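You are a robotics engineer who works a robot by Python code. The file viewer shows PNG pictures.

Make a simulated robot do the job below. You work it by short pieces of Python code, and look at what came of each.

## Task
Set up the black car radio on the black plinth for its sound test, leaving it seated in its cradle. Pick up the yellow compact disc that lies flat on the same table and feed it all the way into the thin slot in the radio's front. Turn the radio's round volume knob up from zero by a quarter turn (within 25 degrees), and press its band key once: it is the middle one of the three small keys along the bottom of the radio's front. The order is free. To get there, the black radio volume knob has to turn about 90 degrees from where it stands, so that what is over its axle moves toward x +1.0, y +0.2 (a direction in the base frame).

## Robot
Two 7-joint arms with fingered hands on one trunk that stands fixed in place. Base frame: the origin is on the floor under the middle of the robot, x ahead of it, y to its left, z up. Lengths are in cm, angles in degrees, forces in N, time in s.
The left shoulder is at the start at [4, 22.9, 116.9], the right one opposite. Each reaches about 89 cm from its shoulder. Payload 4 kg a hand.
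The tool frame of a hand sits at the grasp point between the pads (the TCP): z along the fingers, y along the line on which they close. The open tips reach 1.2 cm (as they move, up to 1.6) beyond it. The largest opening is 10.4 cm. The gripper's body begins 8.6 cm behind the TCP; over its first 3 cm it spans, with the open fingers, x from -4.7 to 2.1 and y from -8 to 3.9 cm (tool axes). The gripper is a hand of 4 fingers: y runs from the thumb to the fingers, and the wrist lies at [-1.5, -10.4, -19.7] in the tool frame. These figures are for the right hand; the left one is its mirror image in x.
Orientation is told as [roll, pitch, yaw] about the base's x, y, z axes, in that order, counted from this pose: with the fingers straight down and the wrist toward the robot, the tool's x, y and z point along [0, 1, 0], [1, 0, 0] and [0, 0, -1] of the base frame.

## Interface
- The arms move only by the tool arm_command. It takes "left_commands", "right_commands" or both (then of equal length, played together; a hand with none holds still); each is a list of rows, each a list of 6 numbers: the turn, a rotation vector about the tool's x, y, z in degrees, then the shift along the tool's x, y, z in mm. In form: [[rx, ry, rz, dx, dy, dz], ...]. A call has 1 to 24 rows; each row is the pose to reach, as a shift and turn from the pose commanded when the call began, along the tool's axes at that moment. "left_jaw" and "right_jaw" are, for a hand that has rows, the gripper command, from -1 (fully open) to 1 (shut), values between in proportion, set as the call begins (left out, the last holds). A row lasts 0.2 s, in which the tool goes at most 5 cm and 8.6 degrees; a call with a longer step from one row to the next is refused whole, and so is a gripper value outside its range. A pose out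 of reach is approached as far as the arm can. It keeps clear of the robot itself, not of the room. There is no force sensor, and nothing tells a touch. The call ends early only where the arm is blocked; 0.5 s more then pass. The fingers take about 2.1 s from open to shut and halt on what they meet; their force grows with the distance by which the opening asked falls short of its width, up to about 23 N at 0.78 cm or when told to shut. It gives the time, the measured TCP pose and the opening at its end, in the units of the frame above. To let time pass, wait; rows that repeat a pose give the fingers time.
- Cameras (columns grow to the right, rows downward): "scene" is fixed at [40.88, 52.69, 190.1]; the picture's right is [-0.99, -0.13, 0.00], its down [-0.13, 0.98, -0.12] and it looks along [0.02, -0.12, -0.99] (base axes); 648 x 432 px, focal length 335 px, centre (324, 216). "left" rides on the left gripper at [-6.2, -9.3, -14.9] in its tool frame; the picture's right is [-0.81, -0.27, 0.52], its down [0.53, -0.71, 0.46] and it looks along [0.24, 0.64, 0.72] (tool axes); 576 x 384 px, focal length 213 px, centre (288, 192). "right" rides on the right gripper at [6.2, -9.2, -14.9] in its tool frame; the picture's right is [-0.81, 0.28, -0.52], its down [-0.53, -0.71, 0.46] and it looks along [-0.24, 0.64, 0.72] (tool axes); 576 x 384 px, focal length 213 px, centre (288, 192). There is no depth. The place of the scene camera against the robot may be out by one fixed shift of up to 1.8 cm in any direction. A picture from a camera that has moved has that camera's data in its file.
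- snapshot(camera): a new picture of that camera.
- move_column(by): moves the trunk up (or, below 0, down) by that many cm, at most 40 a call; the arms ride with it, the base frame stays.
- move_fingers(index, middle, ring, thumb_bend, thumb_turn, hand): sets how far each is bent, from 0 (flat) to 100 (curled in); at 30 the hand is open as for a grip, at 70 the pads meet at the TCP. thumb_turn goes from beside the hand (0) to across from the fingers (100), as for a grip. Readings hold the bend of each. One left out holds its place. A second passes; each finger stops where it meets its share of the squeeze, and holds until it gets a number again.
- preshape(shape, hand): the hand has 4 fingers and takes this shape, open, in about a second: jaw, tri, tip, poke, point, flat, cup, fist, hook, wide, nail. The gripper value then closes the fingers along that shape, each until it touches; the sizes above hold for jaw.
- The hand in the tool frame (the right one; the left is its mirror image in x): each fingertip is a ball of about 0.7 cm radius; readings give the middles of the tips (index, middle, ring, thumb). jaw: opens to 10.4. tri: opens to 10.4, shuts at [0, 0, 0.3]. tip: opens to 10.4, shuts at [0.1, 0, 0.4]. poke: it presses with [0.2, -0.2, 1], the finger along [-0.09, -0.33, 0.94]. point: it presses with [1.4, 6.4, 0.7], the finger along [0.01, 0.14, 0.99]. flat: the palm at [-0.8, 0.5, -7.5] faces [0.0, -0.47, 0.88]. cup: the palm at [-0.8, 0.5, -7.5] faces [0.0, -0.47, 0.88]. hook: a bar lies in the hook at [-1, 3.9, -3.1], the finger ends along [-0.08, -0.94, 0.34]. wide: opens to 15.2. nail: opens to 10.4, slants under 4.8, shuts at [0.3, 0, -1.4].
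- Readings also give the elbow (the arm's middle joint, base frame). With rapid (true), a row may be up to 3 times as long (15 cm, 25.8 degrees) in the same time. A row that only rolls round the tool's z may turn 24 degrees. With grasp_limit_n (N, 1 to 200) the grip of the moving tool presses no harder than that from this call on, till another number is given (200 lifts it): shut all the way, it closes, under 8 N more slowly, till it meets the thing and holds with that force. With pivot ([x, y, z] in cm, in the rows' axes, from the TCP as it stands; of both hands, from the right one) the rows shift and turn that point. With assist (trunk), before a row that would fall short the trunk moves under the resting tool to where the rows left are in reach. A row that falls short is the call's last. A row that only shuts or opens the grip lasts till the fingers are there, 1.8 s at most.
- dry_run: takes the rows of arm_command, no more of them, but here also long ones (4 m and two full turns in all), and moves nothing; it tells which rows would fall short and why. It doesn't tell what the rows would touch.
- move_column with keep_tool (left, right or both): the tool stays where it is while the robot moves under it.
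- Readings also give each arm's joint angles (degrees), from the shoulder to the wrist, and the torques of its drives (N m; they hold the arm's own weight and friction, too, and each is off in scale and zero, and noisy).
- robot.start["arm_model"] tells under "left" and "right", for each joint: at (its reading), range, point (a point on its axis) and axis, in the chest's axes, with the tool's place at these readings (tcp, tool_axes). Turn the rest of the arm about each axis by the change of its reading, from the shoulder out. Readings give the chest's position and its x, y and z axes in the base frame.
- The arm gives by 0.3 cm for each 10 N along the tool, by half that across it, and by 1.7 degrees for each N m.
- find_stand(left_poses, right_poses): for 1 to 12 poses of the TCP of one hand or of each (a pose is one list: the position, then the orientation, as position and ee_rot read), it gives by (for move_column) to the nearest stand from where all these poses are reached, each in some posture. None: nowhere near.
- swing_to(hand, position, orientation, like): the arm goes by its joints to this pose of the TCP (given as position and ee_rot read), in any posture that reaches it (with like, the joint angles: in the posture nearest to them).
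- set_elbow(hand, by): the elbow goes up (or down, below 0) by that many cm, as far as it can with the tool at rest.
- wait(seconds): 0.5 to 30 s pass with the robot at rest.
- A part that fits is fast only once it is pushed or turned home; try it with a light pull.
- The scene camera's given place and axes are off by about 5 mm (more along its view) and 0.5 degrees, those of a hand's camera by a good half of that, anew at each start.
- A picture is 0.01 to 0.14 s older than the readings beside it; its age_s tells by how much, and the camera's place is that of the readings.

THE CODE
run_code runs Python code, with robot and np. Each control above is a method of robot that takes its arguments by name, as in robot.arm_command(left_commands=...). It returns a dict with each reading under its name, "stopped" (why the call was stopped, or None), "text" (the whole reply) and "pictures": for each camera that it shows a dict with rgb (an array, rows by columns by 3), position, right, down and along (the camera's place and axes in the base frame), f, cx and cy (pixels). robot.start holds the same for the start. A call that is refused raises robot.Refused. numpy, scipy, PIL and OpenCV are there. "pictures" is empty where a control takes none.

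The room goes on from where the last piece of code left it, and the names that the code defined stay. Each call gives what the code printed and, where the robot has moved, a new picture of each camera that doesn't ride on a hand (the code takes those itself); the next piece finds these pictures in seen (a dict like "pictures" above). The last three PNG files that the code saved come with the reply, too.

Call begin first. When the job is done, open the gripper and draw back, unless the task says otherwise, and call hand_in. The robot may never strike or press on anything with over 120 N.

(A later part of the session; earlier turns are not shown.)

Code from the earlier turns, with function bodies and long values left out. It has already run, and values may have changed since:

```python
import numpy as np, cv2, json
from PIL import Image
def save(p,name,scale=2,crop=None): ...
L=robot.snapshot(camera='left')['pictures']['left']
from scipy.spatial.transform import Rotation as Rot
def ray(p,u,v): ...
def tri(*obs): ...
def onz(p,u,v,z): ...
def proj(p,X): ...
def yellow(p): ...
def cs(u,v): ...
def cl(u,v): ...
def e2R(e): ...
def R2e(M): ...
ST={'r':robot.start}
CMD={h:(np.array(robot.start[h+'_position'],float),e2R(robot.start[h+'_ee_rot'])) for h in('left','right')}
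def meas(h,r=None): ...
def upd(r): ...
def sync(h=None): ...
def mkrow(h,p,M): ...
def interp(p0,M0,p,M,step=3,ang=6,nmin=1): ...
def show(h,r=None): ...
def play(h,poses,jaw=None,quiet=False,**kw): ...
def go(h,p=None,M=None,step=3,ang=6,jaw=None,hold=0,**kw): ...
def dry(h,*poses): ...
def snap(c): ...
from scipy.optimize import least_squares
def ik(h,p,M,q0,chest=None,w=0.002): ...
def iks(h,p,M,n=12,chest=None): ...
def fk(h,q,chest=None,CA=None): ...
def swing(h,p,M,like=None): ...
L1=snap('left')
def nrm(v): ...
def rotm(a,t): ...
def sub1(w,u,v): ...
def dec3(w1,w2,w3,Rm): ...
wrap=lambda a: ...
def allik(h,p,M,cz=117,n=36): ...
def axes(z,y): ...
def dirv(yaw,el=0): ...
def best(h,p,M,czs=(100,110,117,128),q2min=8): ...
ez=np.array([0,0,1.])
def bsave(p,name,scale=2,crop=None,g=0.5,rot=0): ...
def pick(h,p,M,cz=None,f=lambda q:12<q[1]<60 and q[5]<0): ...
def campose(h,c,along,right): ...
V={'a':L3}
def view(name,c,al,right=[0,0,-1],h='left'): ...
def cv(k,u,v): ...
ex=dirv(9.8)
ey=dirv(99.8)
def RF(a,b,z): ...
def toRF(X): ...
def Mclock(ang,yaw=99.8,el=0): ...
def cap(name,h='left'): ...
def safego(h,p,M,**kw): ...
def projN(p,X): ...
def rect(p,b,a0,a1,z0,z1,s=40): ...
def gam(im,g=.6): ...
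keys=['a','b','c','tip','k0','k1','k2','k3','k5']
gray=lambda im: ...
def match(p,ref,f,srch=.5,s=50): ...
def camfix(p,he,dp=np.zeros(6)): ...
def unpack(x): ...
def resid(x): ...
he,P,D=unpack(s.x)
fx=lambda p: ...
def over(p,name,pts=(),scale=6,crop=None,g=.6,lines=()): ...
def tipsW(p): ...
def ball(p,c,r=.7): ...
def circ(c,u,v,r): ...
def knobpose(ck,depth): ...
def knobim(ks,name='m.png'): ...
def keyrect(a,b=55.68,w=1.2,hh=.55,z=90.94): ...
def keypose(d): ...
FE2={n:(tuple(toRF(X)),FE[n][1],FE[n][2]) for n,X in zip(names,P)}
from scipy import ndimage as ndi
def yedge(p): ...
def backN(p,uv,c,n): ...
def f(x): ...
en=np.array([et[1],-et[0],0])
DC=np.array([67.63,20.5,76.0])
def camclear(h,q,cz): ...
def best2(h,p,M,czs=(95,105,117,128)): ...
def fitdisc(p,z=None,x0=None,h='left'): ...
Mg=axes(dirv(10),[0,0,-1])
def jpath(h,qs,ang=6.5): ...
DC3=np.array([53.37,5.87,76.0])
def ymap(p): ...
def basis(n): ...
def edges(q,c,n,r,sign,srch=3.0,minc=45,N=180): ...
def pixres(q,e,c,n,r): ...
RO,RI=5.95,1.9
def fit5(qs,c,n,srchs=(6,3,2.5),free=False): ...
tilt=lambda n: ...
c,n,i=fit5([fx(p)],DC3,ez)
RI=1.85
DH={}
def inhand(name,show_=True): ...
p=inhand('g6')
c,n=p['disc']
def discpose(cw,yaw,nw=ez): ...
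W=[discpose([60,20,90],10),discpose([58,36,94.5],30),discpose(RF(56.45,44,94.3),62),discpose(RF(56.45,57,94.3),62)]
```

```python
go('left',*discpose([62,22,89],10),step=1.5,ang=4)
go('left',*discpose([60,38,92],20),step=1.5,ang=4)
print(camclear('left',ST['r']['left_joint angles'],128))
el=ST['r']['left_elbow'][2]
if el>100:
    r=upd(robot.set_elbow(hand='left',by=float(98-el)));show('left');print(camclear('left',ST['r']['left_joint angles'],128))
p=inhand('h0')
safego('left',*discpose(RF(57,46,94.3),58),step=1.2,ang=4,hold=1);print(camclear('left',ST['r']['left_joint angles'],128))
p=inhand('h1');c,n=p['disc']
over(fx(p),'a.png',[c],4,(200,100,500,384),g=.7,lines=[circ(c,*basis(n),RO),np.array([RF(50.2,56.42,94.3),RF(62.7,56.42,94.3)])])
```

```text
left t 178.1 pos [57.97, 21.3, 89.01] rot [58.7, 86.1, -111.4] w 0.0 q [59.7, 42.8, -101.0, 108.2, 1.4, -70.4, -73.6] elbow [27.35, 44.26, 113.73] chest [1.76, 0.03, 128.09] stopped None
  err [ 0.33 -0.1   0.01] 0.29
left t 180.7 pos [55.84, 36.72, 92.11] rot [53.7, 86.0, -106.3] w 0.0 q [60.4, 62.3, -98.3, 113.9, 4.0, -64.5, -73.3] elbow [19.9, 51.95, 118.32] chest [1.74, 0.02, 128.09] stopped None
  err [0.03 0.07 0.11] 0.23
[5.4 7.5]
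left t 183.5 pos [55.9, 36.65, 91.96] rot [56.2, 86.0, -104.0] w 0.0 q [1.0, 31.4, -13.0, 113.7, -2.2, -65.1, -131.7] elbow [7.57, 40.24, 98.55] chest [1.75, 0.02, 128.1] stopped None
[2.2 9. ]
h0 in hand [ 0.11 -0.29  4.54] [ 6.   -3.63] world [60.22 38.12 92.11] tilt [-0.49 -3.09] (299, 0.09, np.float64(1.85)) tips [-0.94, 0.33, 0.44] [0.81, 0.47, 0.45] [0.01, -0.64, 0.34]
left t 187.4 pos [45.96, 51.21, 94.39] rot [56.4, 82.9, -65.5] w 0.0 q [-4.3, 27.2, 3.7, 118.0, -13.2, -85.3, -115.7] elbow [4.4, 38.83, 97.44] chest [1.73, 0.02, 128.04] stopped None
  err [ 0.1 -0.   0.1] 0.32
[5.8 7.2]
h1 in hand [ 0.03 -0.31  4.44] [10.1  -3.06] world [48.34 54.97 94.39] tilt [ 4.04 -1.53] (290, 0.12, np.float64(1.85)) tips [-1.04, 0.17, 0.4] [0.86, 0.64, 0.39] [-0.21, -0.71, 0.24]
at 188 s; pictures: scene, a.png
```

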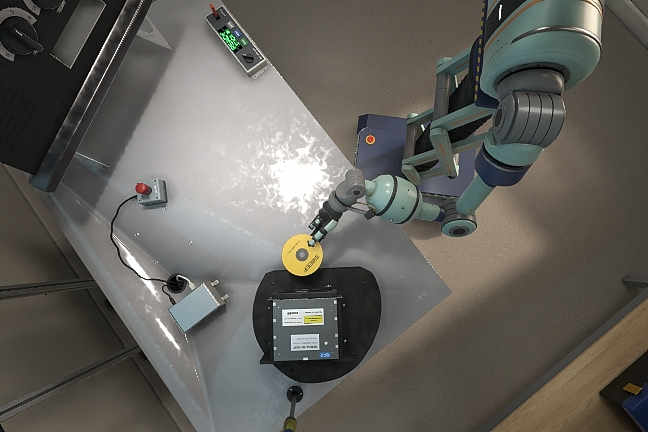

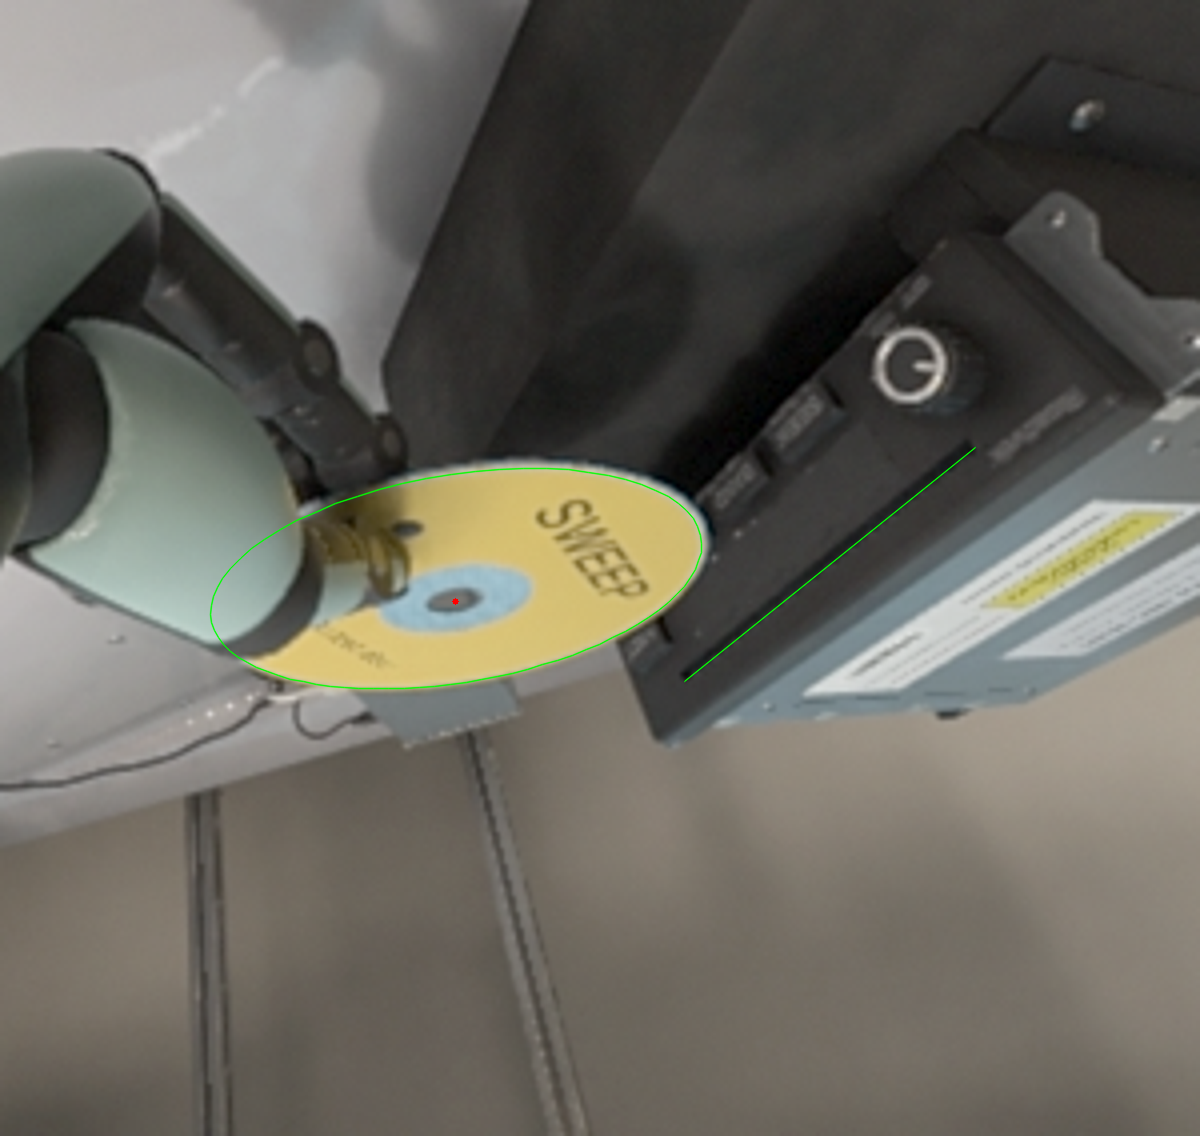

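```python
for k in range(4):
    p=inhand('h2');print('   ',ST['r']['clock'],ST['r']['left_bend'],ST['r']['left_width'])
```

```text
h2 in hand [ 0.07 -0.2   4.75] [ 8.99 -3.33] world [48.55 55.18 94.26] tilt [ 2.94 -1.16] (301, 0.1, np.float64(1.85)) tips [-0.96, 0.34, 0.38] [0.94, 0.53, 0.4] [-0.21, -0.71, 0.24]
    188.4 [70.0, 70.0, 100.0, 70.0, 100.0] 0.0
h2 in hand [ 0.17 -0.21  4.67] [ 7.26 -3.47] world [48.59 55.06 94.28] tilt [ 1.4  -0.34] (303, 0.12, np.float64(1.85)) tips [-0.96, 0.34, 0.38] [0.94, 0.53, 0.4] [-0.21, -0.71, 0.24]
    188.9 [70.0, 70.0, 100.0, 70.0, 100.0] 0.0
h2 in hand [ 0.17 -0.23  4.62] [ 7.3  -3.41] world [48.56 55.03 94.31] tilt [ 1.46 -0.32] (304, 0.12, np.float64(1.85)) tips [-0.96, 0.34, 0.38] [0.94, 0.53, 0.4] [-0.21, -0.71, 0.24]
    189.4 [70.0, 70.0, 100.0, 70.0, 100.0] 0.0
h2 in hand [ 0.17 -0.22  4.68] [ 7.24 -3.47] world [48.59 55.07 94.29] tilt [ 1.38 -0.33] (305, 0.13, np.float64(1.85)) tips [-0.96, 0.34, 0.38] [0.94, 0.53, 0.4] [-0.21, -0.71, 0.24]
    190.0 [70.0, 70.0, 100.0, 70.0, 100.0] 0.0
at 190 s; pictures: scene
```

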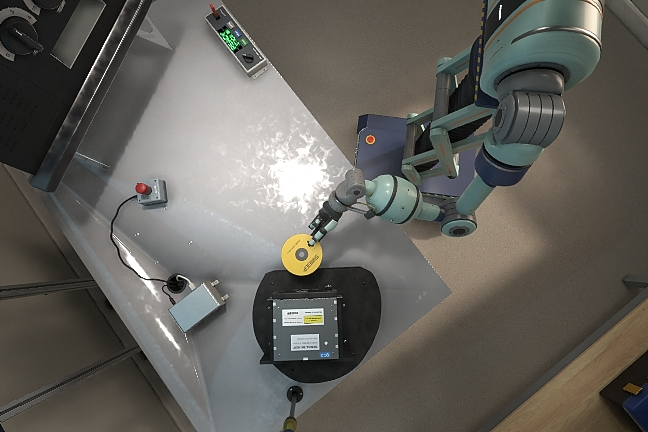

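```python
for k in range(8):
    robot.wait(seconds=0.7);p=inhand('h2');print('   ',ST['r']['clock'],ST['r']['left_bend'],ST['r']['left_width'])
```

```text
h2 in hand [ 0.17 -0.23  4.65] [ 7.28 -3.44] world [48.58 55.05 94.3 ] tilt [ 1.42 -0.33] (303, 0.13, np.float64(1.85)) tips [-0.96, 0.34, 0.38] [0.94, 0.53, 0.4] [-0.21, -0.71, 0.24]
    191.2 [70.0, 70.0, 100.0, 70.0, 100.0] 0.0
h2 in hand [ 0.17 -0.22  4.64] [ 7.25 -3.45] world [48.57 55.04 94.3 ] tilt [ 1.4  -0.32] (307, 0.12, np.float64(1.85)) tips [-0.96, 0.34, 0.38] [0.94, 0.53, 0.4] [0.02, -0.65, 0.31]
    192.4 [70.0, 70.0, 100.0, 70.0, 100.0] 0.0
h2 in hand [ 0.17 -0.22  4.64] [ 7.16 -3.56] world [48.57 55.04 94.3 ] tilt [ 1.27 -0.37] (299, 0.14, np.float64(1.85)) tips [-0.96, 0.34, 0.38] [0.94, 0.53, 0.4] [0.02, -0.65, 0.31]
    193.6 [70.0, 70.0, 100.0, 70.0, 100.0] 0.0
h2 in hand [ 0.16 -0.23  4.61] [ 7.2  -3.53] world [48.55 55.02 94.31] tilt [ 1.32 -0.37] (302, 0.13, np.float64(1.85)) tips [-0.96, 0.34, 0.38] [0.94, 0.53, 0.4] [0.02, -0.65, 0.31]
    194.8 [70.0, 70.0, 100.0, 70.0, 100.0] 0.0
h2 in hand [ 0.17 -0.23  4.62] [ 7.16 -3.53] world [48.56 55.03 94.31] tilt [ 1.28 -0.34] (307, 0.13, np.float64(1.85)) tips [-0.96, 0.34, 0.38] [0.94, 0.53, 0.4] [0.02, -0.65, 0.31]
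    196.0 [70.0, 70.0, 100.0, 70.0, 100.0] 0.0
h2 in hand [ 0.16 -0.23  4.62] [ 7.18 -3.53] world [48.55 55.02 94.31] tilt [ 1.3  -0.35] (310, 0.14, np.float64(1.85)) tips [-0.96, 0.34, 0.38] [0.94, 0.53, 0.4] [0.02, -0.65, 0.31]
    197.2 [70.0, 70.0, 100.0, 70.0, 100.0] 0.0
h2 in hand [ 0.17 -0.23  4.63] [ 7.17 -3.54] world [48.56 55.03 94.31] tilt [ 1.28 -0.36] (306, 0.13, np.float64(1.85)) tips [-0.96, 0.34, 0.38] [0.94, 0.53, 0.4] [0.02, -0.65, 0.31]
    198.4 [70.0, 70.0, 100.0, 70.0, 100.0] 0.0
h2 in hand [ 0.16 -0.29  4.46] [ 7.44 -3.45] world [48.47 54.9  94.38] tilt [ 1.56 -0.43] (298, 0.16, np.float64(1.85)) tips [-0.96, 0.34, 0.38] [0.94, 0.53, 0.4] [0.02, -0.65, 0.31]
    199.6 [70.0, 70.0, 100.0, 70.0, 100.0] 0.0
at 200 s; pictures: scene
```

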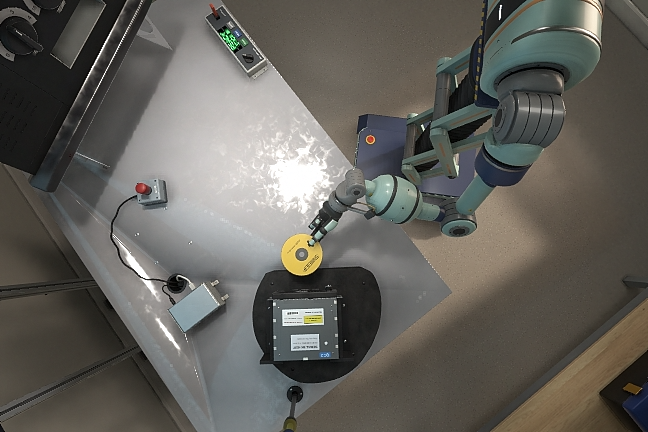

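```python
CAMS={k:camfix(V[k],he,D[i]) for i,k in enumerate(keys)}
ims=[]
for k in('a','b','c','k0','k1','k5'):
    im=gam(rect(CAMS[k],56.13,49.5,63.5,93.5,95.1,100),.5)
    for z in(94.1,94.3,94.5):
        y=int(round((95.1-z)*100));im[y,::12]=(255,0,0)
    for a in(50.2,62.7):
        im[::8,int(round((a-49.5)*100))]=(255,0,0)
    ims.append(im)
    g=gray(rect(CAMS[k],56.13,53,60,93.7,94.9,25)).mean(1)
    print(k,toRF(CAMS[k]['position']),np.round(g).astype(int))
print(np.arange(94.9,93.7,-.04))
Image.fromarray(np.vstack(ims)).save('m.png')
```

```text
a [ 49.65  35.55 100.11] [31 31 32 32 31 32 32 32 32 31 28 25 24 24 25 25 23 22 21 22 25 30 34 34
 34 34 34 34 34 35 36]
b [59.14 37.67 97.2 ] [23 23 23 23 23 23 23 23 22 20 20 31 50 55 46 37 33 33 32 30 27 26 25 23
 23 23 23 24 27 23 17]
c [43.29 38.46 97.28] [30 30 30 30 30 30 30 30 30 29 28 33 42 46 41 37 34 33 33 32 30 30 30 30
 30 29 30 31 31 29 26]
k0 [55.1  32.97 92.35] [27 27 27 26 26 26 26 25 24 22 24 31 41 51 58 65 71 76 77 73 63 49 35 26
 24 26 30 34 34 30 25]
k1 [49.25 33.52 90.22] [29 29 29 29 29 29 28 28 26 24 22 21 24 28 32 35 37 40 42 44 42 38 32 29
 27 26 27 27 26 24 23]
k5 [43.12 39.9  97.67] [26 26 26 26 26 26 26 26 26 25 25 26 28 30 31 30 28 27 25 23 22 22 23 24
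 24 24 25 25 26 25 24]
[94.9  94.86 94.82 94.78 94.74 94.7  94.66 94.62 94.58 94.54 94.5  94.46
 94.42 94.38 94.34 94.3  94.26 94.22 94.18 94.14 94.1  94.06 94.02 93.98
 93.94 93.9  93.86 93.82 93.78 93.74 93.7 ]
at 200 s; pictures: m.png
```

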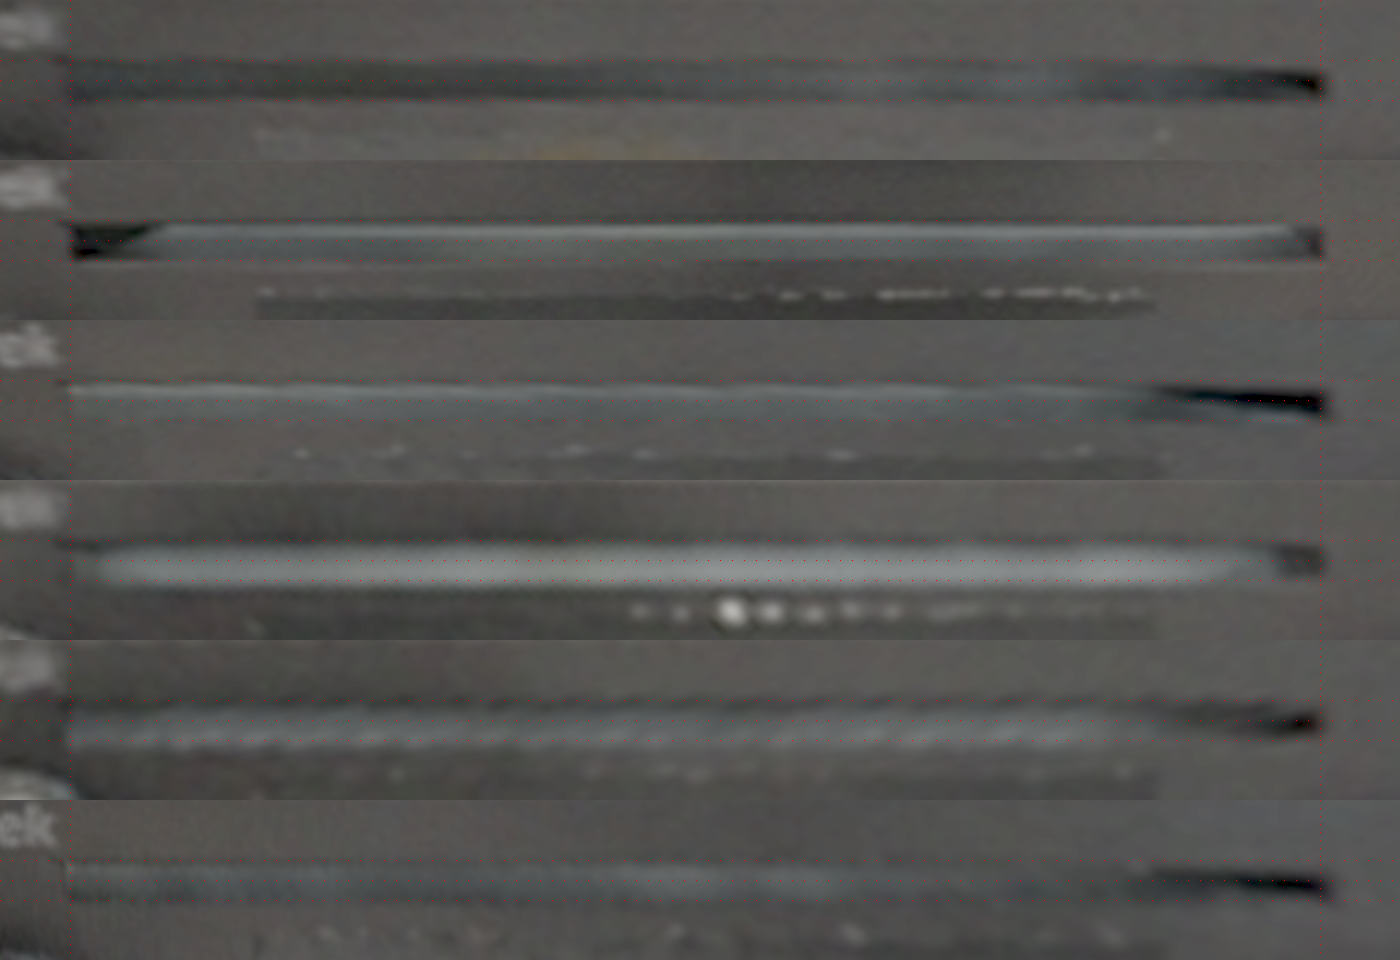

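```python
SH=0.29*ey
FE3={'knob':(FE2['knob'][0],1.05,1.05),'seek':FE2['seek'],'band':FE2['band'],'mute':FE2['mute'],'eject':FE2['eject'],'logo':FE2['logo'],'vol':FE2['vol'],'slotR':FE2['slotR']}
def ringfit(q,c0):
    im=gray(rect(q,c0[1],c0[0]-1.5,c0[0]+1.5,c0[2]-1.5,c0[2]+1.5,50))
    yy,xx=np.mgrid[-50:51,-50:51];T=np.exp(-((np.hypot(xx,yy)/50-0.78)/0.1)**2).astype(np.float32)
    c=cv2.matchTemplate(im,T,cv2.TM_CCOEFF_NORMED);_,mx,_,(x,y)=cv2.minMaxLoc(c)
    return proj(q,RF(c0[0]-1.5+(x+50)/50,c0[1],c0[2]+1.5-(y+50)/50)),mx
def locate(p,ref='k5',verbose=True):
    q=fx(p);q={**q,'position':q['position']-SH};ob=[];txt=''
    for n,f in FE3.items():
        uv,mx=ringfit(q,f[0]) if n=='knob' else match(q,CAMS[ref],f,.4)
        if n=='knob':
            u0,_=ringfit(CAMS[ref],f[0]);o,d=ray(CAMS[ref],*u0);X=o+d*((f[0][1]-o@ey)/(d@ey))
        else:X=RF(*f[0])
        if mx>(.55 if n=='knob' else .8):ob.append((X,uv));txt+=' %s %.2f'%(n,mx)
    def f(x):
        qq=camfix(q,np.zeros(6),x)
        return np.r_[np.concatenate([(proj(qq,X)-uv)/.25 for X,uv in ob]),x[:3]/.12,x[3:]/.15]
    s=least_squares(f,np.zeros(6),loss='soft_l1')
    if verbose:print('  loc',txt,'corr',s.x,'res',np.round(np.abs(s.fun[:-6]).mean()*.25,2))
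    return camfix(q,np.zeros(6),s.x)
def relmeas(name,fixz=None):
    p=cap(name);q=locate(p);C=np.c_[q['right'],q['down'],q['along']]
    q0=fx(p);C0=np.c_[q0['right'],q0['down'],q0['along']]
    Mt=C@CT.T;Pt=q['position']-Mt@TT
    c,n,i=fit5([q],Pt+Mt@DH['c'],Mt@DH['n'])
    ct=Mt.T@(c-Pt);DH['n']=Mt.T@n
    d=c-q['position'];dt=Mt.T@d
    if fixz is not None: c=c+d*((fixz-ct[2])/dt[2])
    DH['c']=Mt.T@(c-Pt)
    lead=c+6*nrm(ey-n*(n@ey))
    print(name,'free in hand',ct,'used',DH['c'],np.degrees(DH['n'][[0,2]]),i,'\n   centre',toRF(c),'lead',toRF(lead),'slope along a,b (deg)',-np.degrees(toRF(n)[:2]))
    p['q']=q;p['disc']=(c,n);return p
C_=fx(V['h2']);Rn=np.array([[-0.81,-0.27,0.52],[0.53,-0.71,0.46],[0.24,0.64,0.72]]).T
allR=[];allT=[]
for k,p in V.items():
    if 'tcp' in p and k[0]!='r':
        q=fx(p);allR.append(p['tcp'][1].T@np.c_[q['right'],q['down'],q['along']]);allT.append(p['tcp'][1].T@(q['position']-p['tcp'][0]))
CT=Rot.from_matrix(np.array(allR)).mean().as_matrix();TT=np.median(allT,0);print(TT,np.std(allT,0))
for k in('g2','g3','g4','g5','g6','h0','h1','h2'):
    q=fx(V[k]);Mt=np.c_[q['right'],q['down'],q['along']]@CT.T;Pt=q['position']-Mt@TT
    if 'disc' in V[k]:print(k,Mt.T@(V[k]['disc'][0]-Pt))
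DH['c']=np.array([0.16,-0.28,4.48])
go('left',*discpose(RF(56.46,49.1,94.34),60),step=.6,ang=2,hold=1)
p=relmeas('i0')
def ov(p,name='a.png',crop=(240,150,480,330),sc=6):
    c,n=p['disc'];over(p['q'],name,[c],sc,crop,g=.55,lines=[np.array([RF(50.2,56.13,94.5),RF(52,56.13,94.5)]),np.array([RF(50.2,56.13,94.06),RF(52,56.13,94.06)]),np.array([RF(61,56.13,94.5),RF(62.7,56.13,94.5)]),np.array([RF(61,56.13,94.06),RF(62.7,56.13,94.06)])])
ov(p)
```

```text
[ -6.11  -9.1  -14.66] [0.1  0.1  0.11]
g3 [ 0.15 -0.21  4.31]
g4 [ 0.15 -0.19  4.35]
g5 [ 0.15 -0.21  4.34]
g6 [ 0.14 -0.19  4.37]
h0 [ 0.04 -0.26  4.42]
h1 [-0.07 -0.3   4.43]
h2 [ 0.07 -0.28  4.44]
left t 201.3 pos [45.05, 54.19, 94.39] rot [62.4, 81.8, -57.3] w 0.0 q [-5.8, 27.8, 8.0, 116.5, -11.4, -82.7, -115.2] elbow [4.05, 39.3, 97.65] chest [1.79, 0.09, 128.03] stopped None
  err [0.12 0.02 0.08] 0.39
  loc  knob 0.88 logo 0.95 slotR 0.98 corr [ 0.02 -0.12  0.12  0.05 -0.13 -0.08] res 0.09
i0 free in hand [ 0.07 -0.2   4.66] used [ 0.07 -0.2   4.66] [ 6.9  -3.61] (307, 0.11, np.float64(1.85)) 
   centre [56.63 48.89 94.37] lead [56.63 54.89 94.35] slope along a,b (deg) [ 0.31 -0.26]
at 202 s; pictures: scene, a.png
```

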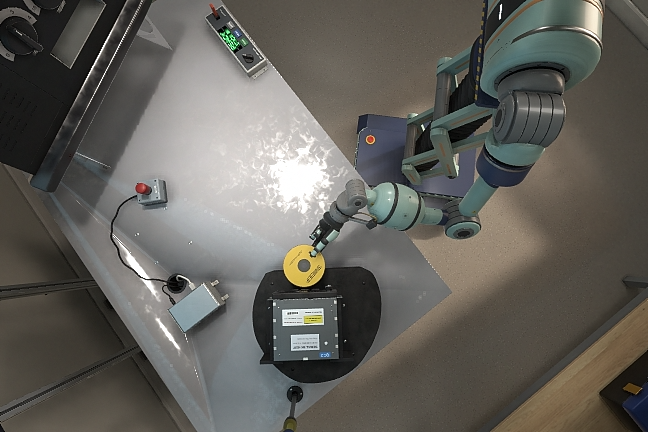

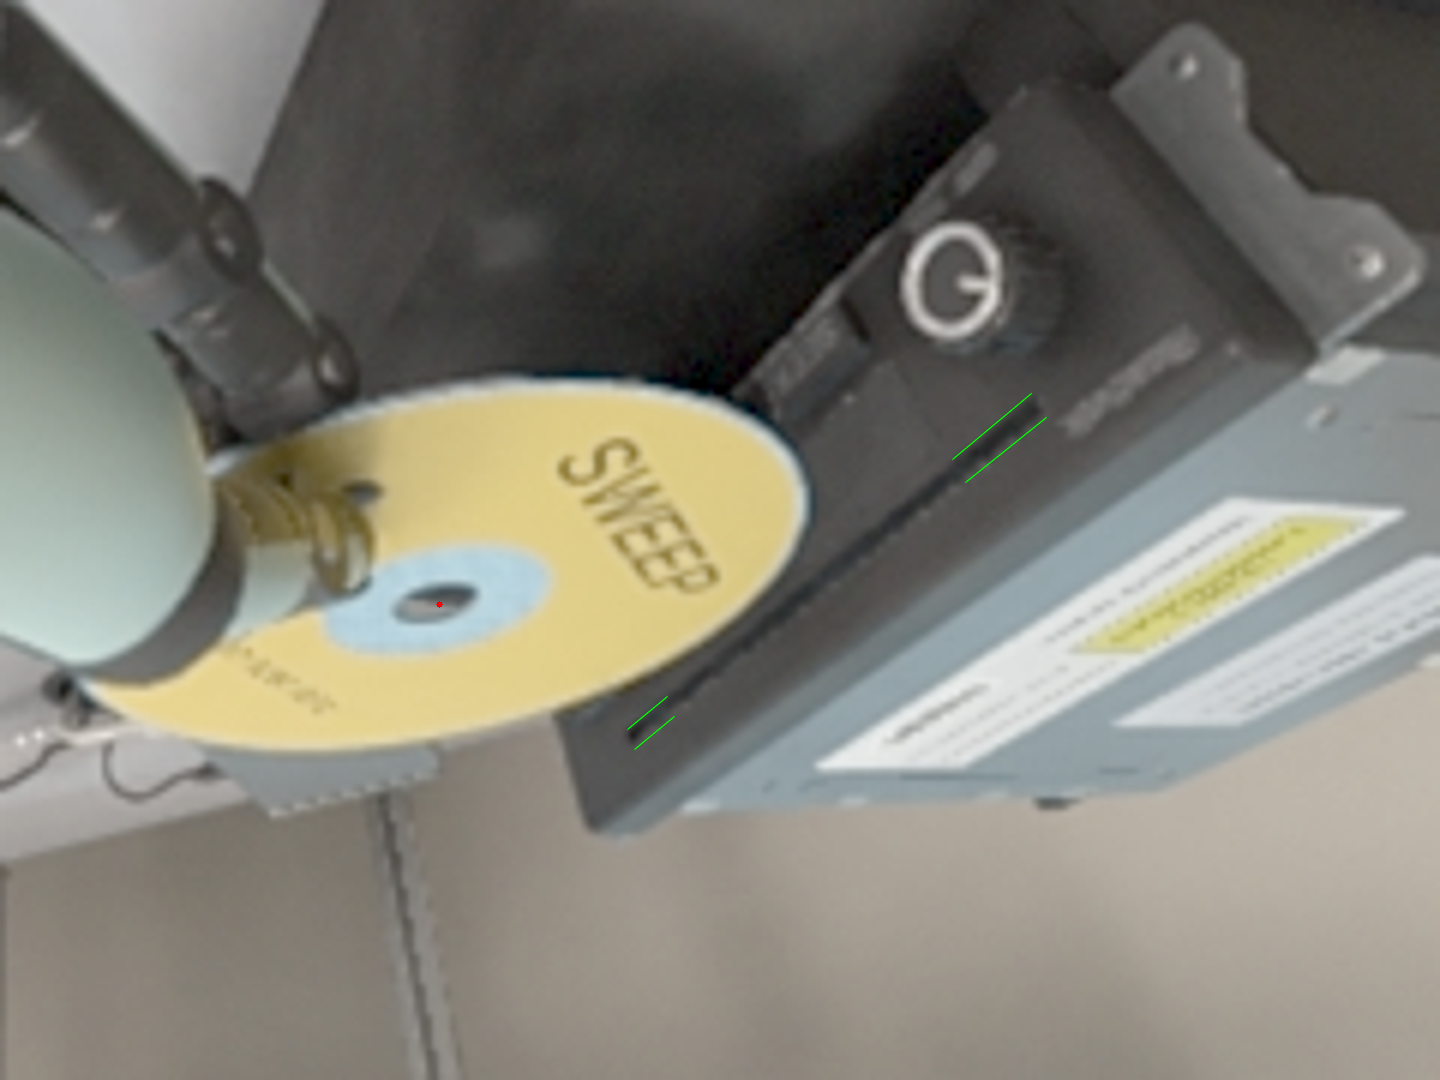

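```python
S2=snap('scene')
def recth(q,z,a0,a1,b0,b1,s=40):
    A_,B_=np.meshgrid(np.arange(a0,a1,1/s),np.arange(b1,b0,-1/s))
    X=A_[...,None]*ex+B_[...,None]*ey+z*ez;uv=projN(q,X).astype(np.float32)
    return cv2.remap(q['rgb'],uv[...,0],uv[...,1],cv2.INTER_CUBIC)
qi=V['i0']['q']
def cz6(q,u,v): return (q,240+(u+.5)/6-.5,150+(v+.5)/6-.5)
def c9(u,v): return (fx(L1),275+(u+.5)/9-.5,220+(v+.5)/9-.5)
def cL(u,v): return (fx(L),)+cl(u,v)[1:]
def ca(u,v): return (CAMS['a'],)+cv('a',u,v)[1:]
LAB={}
for n,ob in {'FL':[cz6(qi,1228,497),cL(499,495),c9(338,558),ca(257,743)],'FR':[cz6(qi,812,768),cL(444,223),c9(673,301),ca(236,350)],'BL':[cz6(qi,1408,511),cL(415,562),c9(283,497),ca(224,748)],'BR':[cL(371,286),c9(608,254),ca(209,405)]}.items():
    X,res=tri(*ob);LAB[n]=X;print(n,toRF(X),res)
ims=[recth(q,95.35,46,67,53,68,32) for q in(qi,fx(L1),fx(L),CAMS['k5'])]
Image.fromarray(gam(np.vstack([np.hstack(ims[:2]),np.hstack(ims[2:])]),.8)).save('m.png')
bsave(S2,'s.png',10,(260,235,350,335),g=.6)
```

```text
FL [51.89 61.55 94.56] [0.19, 0.62, 1.03, 0.6]
FR [62.71 60.57 95.08] [0.08, 0.18, 0.28, 0.09]
BL [51.71 65.68 94.75] [0.23, 0.54, 0.77, 0.34]
BR [62.8  64.86 95.12] [0.21, 0.22, 0.14]
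at 202 s; pictures: m.png, s.png
```

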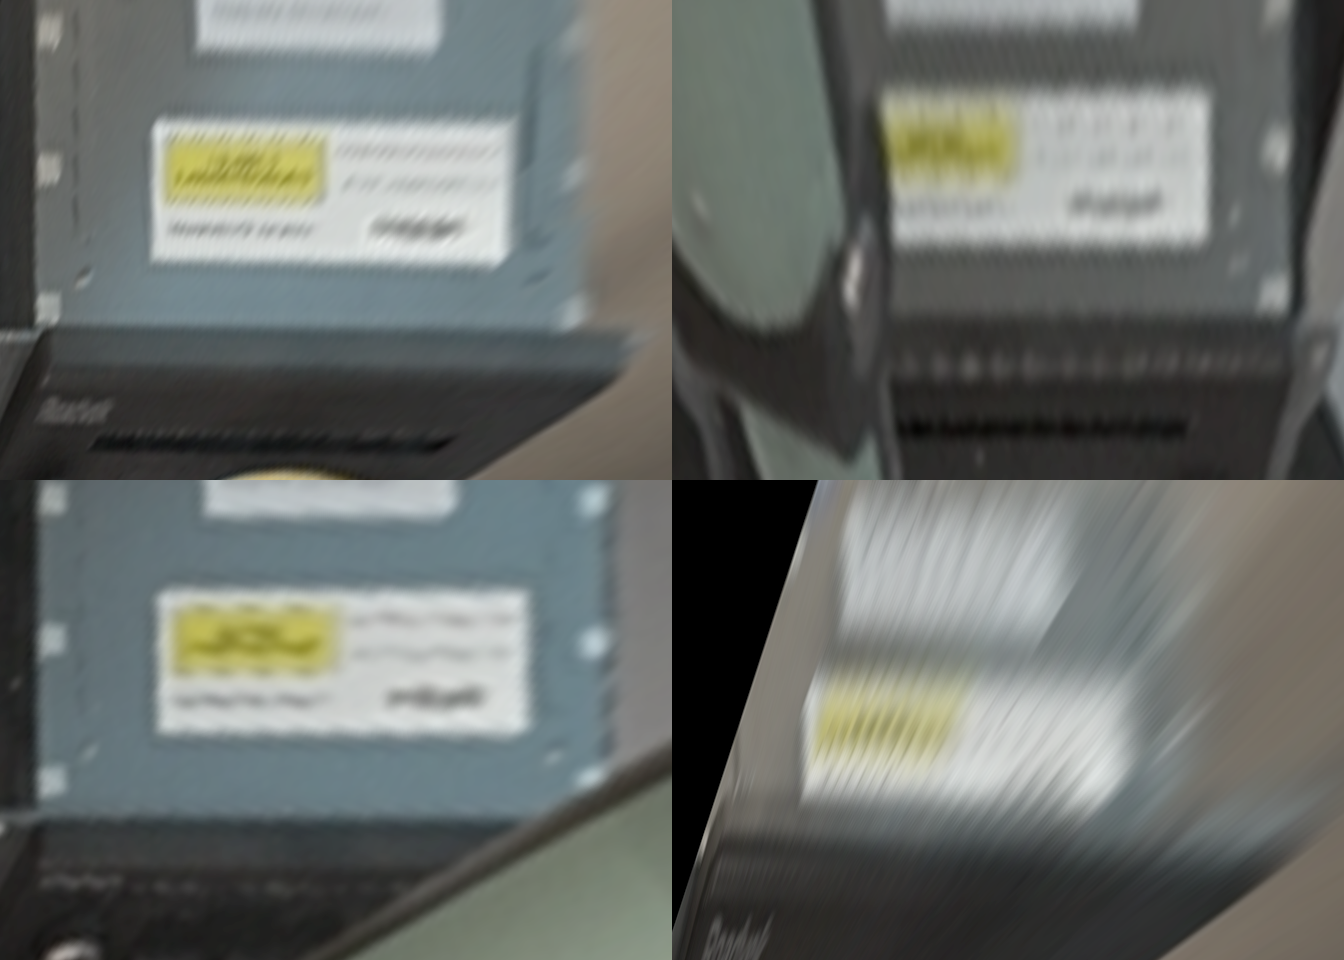

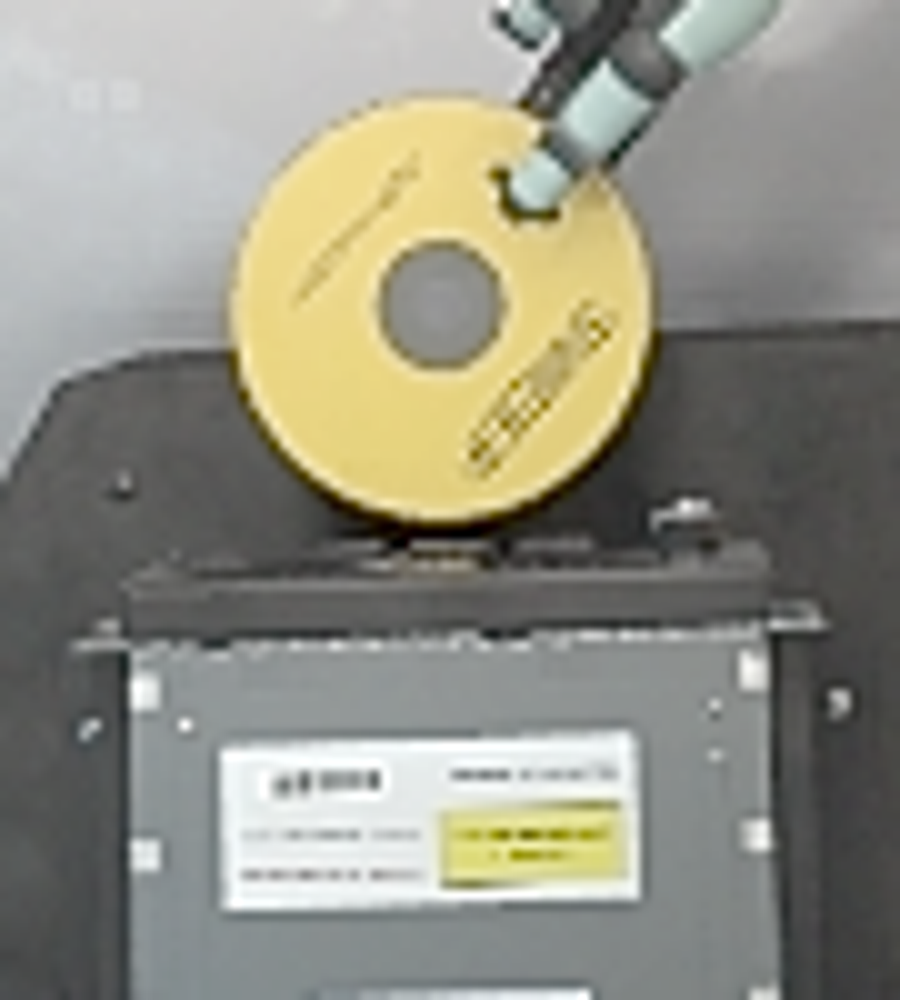

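```python
def corr(p,a,b,z,rot=1.0,step=.3,**kw):
    c,n=p['disc'];tgt=RF(a,b,z)
    ax=np.cross(n,ez);dR=Rot.from_rotvec(ax*rot).as_matrix()
    P_,M_=CMD['left'];cw=P_+M_@DH['c']
    M2=dR@M_;P2=cw+(tgt-c)-M2@DH['c']
    print('   move',toRF(tgt-c),'rot',np.degrees(np.linalg.norm(ax)*rot).round(2))
    return go('left',P2,M2,step=step,ang=1.5,quiet=True,**kw)
ZF=4.48
p=relmeas('i1',ZF)
corr(p,56.46,49.8,94.34)
p=relmeas('i2',ZF);ov(p)
S3=snap('scene');bsave(S3,'s.png',10,(260,235,350,335),g=.6)
```

```text
loc  knob 0.87 logo 0.95 slotR 0.99 corr [ 0.04 -0.11  0.11  0.05 -0.18 -0.07] res 0.09
i1 free in hand [ 0.07 -0.22  4.61] used [ 0.03 -0.28  4.48] [ 6.98 -3.58] (300, 0.12, np.float64(1.85)) 
   centre [56.5  48.8  94.44] lead [56.5  54.8  94.42] slope along a,b (deg) [ 0.27 -0.24]
   move [-0.04  1.   -0.1 ] rot 0.36
  loc  knob 0.88 logo 0.94 slotR 0.97 corr [-0.03 -0.02  0.09  0.06 -0.08 -0.03] res 0.1
i2 free in hand [ 0.06 -0.27  4.46] used [ 0.06 -0.26  4.48] [ 7.26 -3.53] (298, 0.13, np.float64(1.85)) 
   centre [56.44 49.75 94.3 ] lead [56.44 55.75 94.35] slope along a,b (deg) [0.01 0.44]
at 204 s; pictures: scene, a.png, s.png
```

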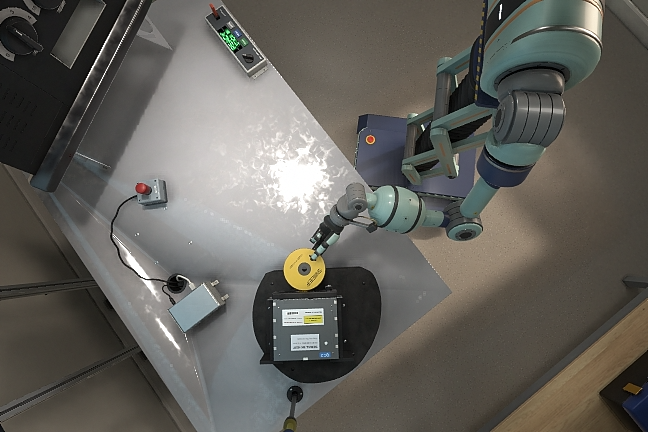

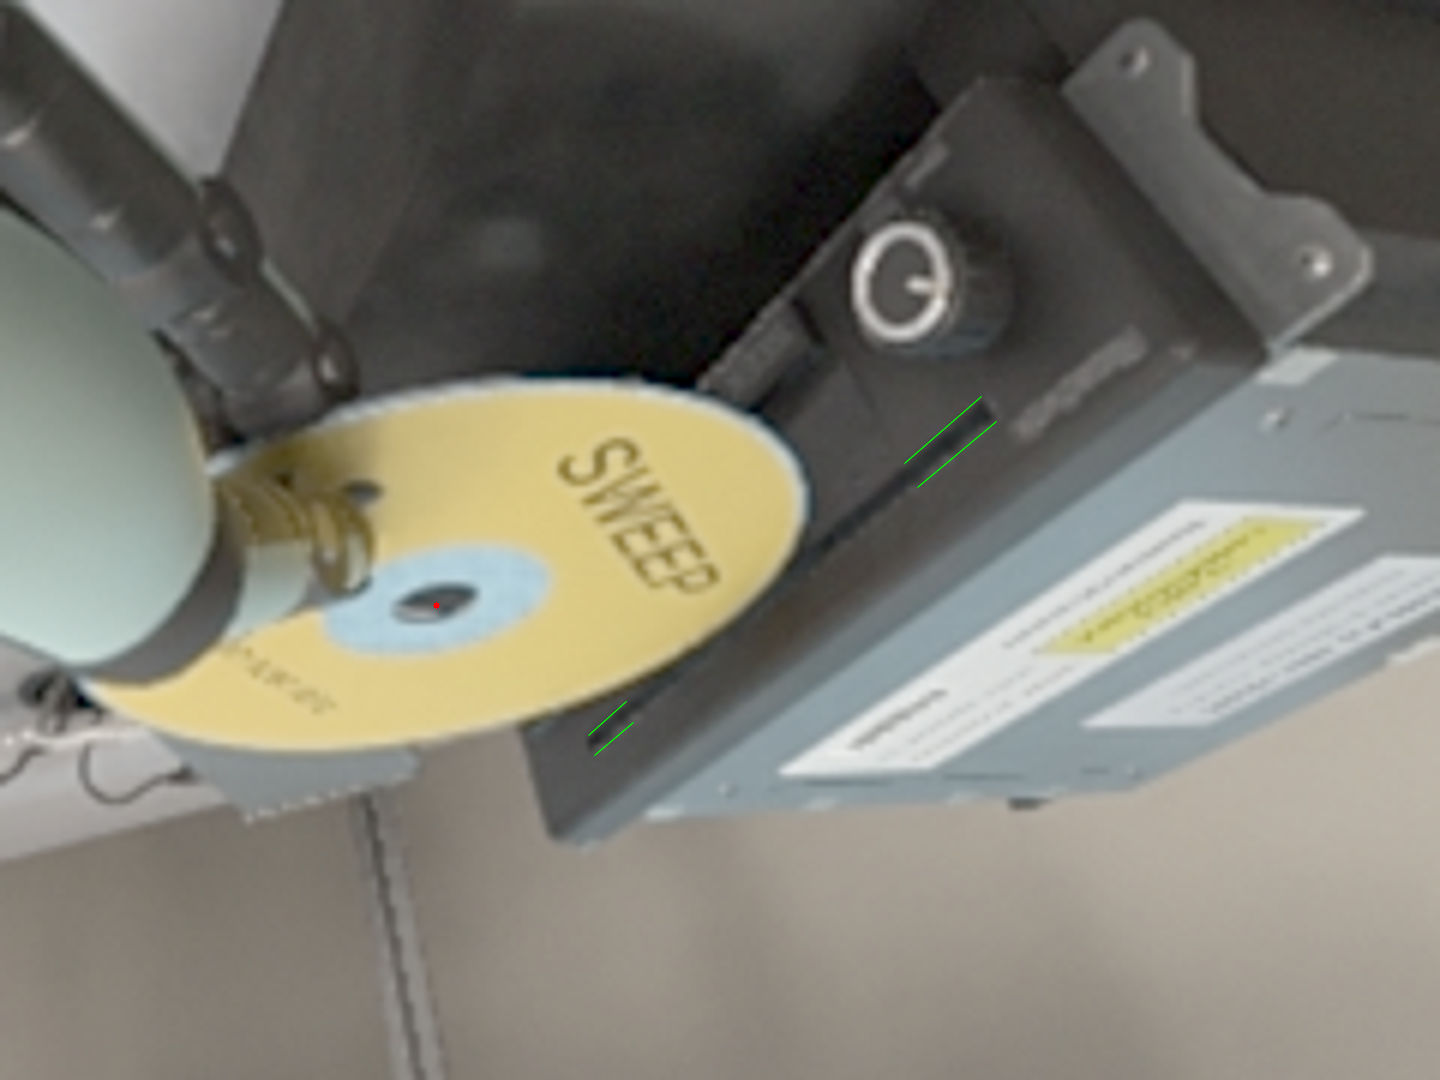

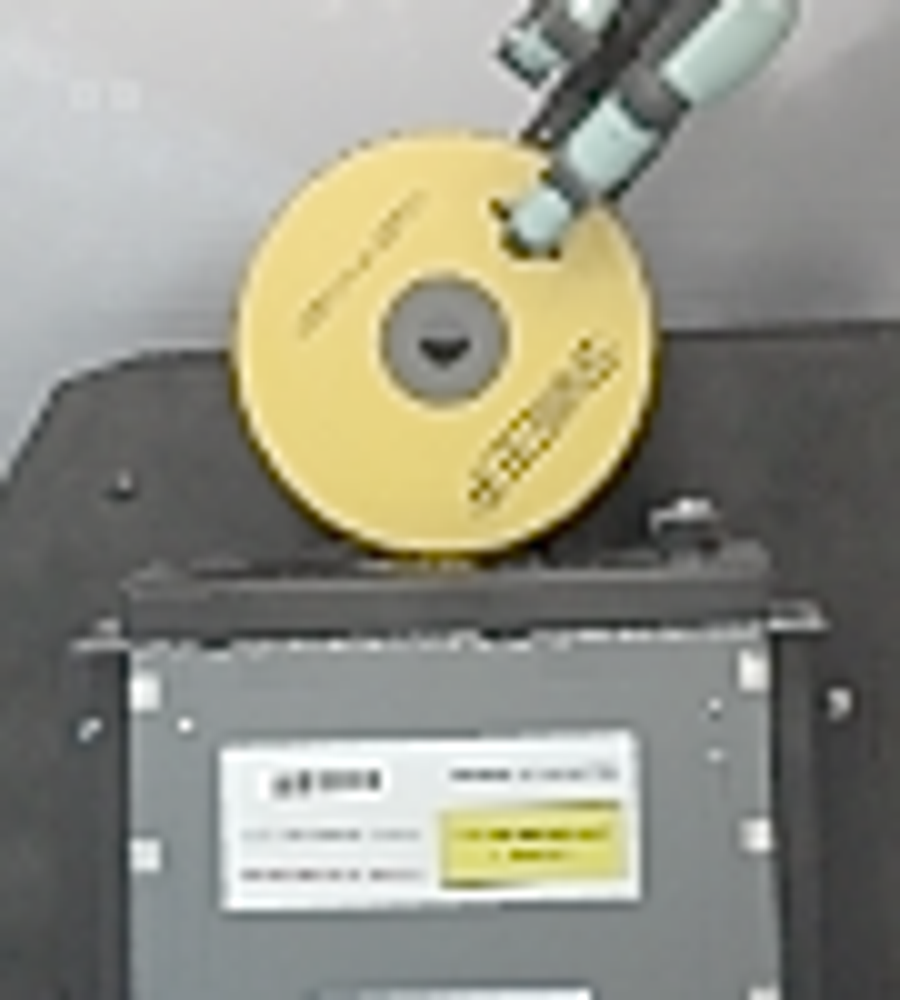

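```python
go('left',CMD['left'][0]+0.9*ey,step=.2,quiet=True)
p=relmeas('i3',ZF);ov(p);print(ST['r']['left_joint torques'],p['tips'])
S3=snap('scene');bsave(S3,'s.png',10,(260,235,350,335),g=.6)
```

```text
loc  knob 0.87 logo 0.94 slotR 0.93 corr [-0.12 -0.01  0.09  0.06 -0.07 -0.  ] res 0.09
i3 free in hand [ 0.05 -0.23  4.56] used [ 0.03 -0.26  4.48] [ 6.87 -3.22] (305, 0.14, np.float64(1.85)) 
   centre [56.36 50.72 94.43] lead [56.36 56.72 94.42] slope along a,b (deg) [ 0.09 -0.1 ]
[5.86, 10.25, 3.83, 5.77, -0.65, 0.38, -0.01] [[-0.96, 0.34, 0.38], [0.94, 0.53, 0.4], [2.46, -0.38, -6.54], [-0.08, -0.68, 0.35]]
at 206 s; pictures: scene, a.png, s.png
```

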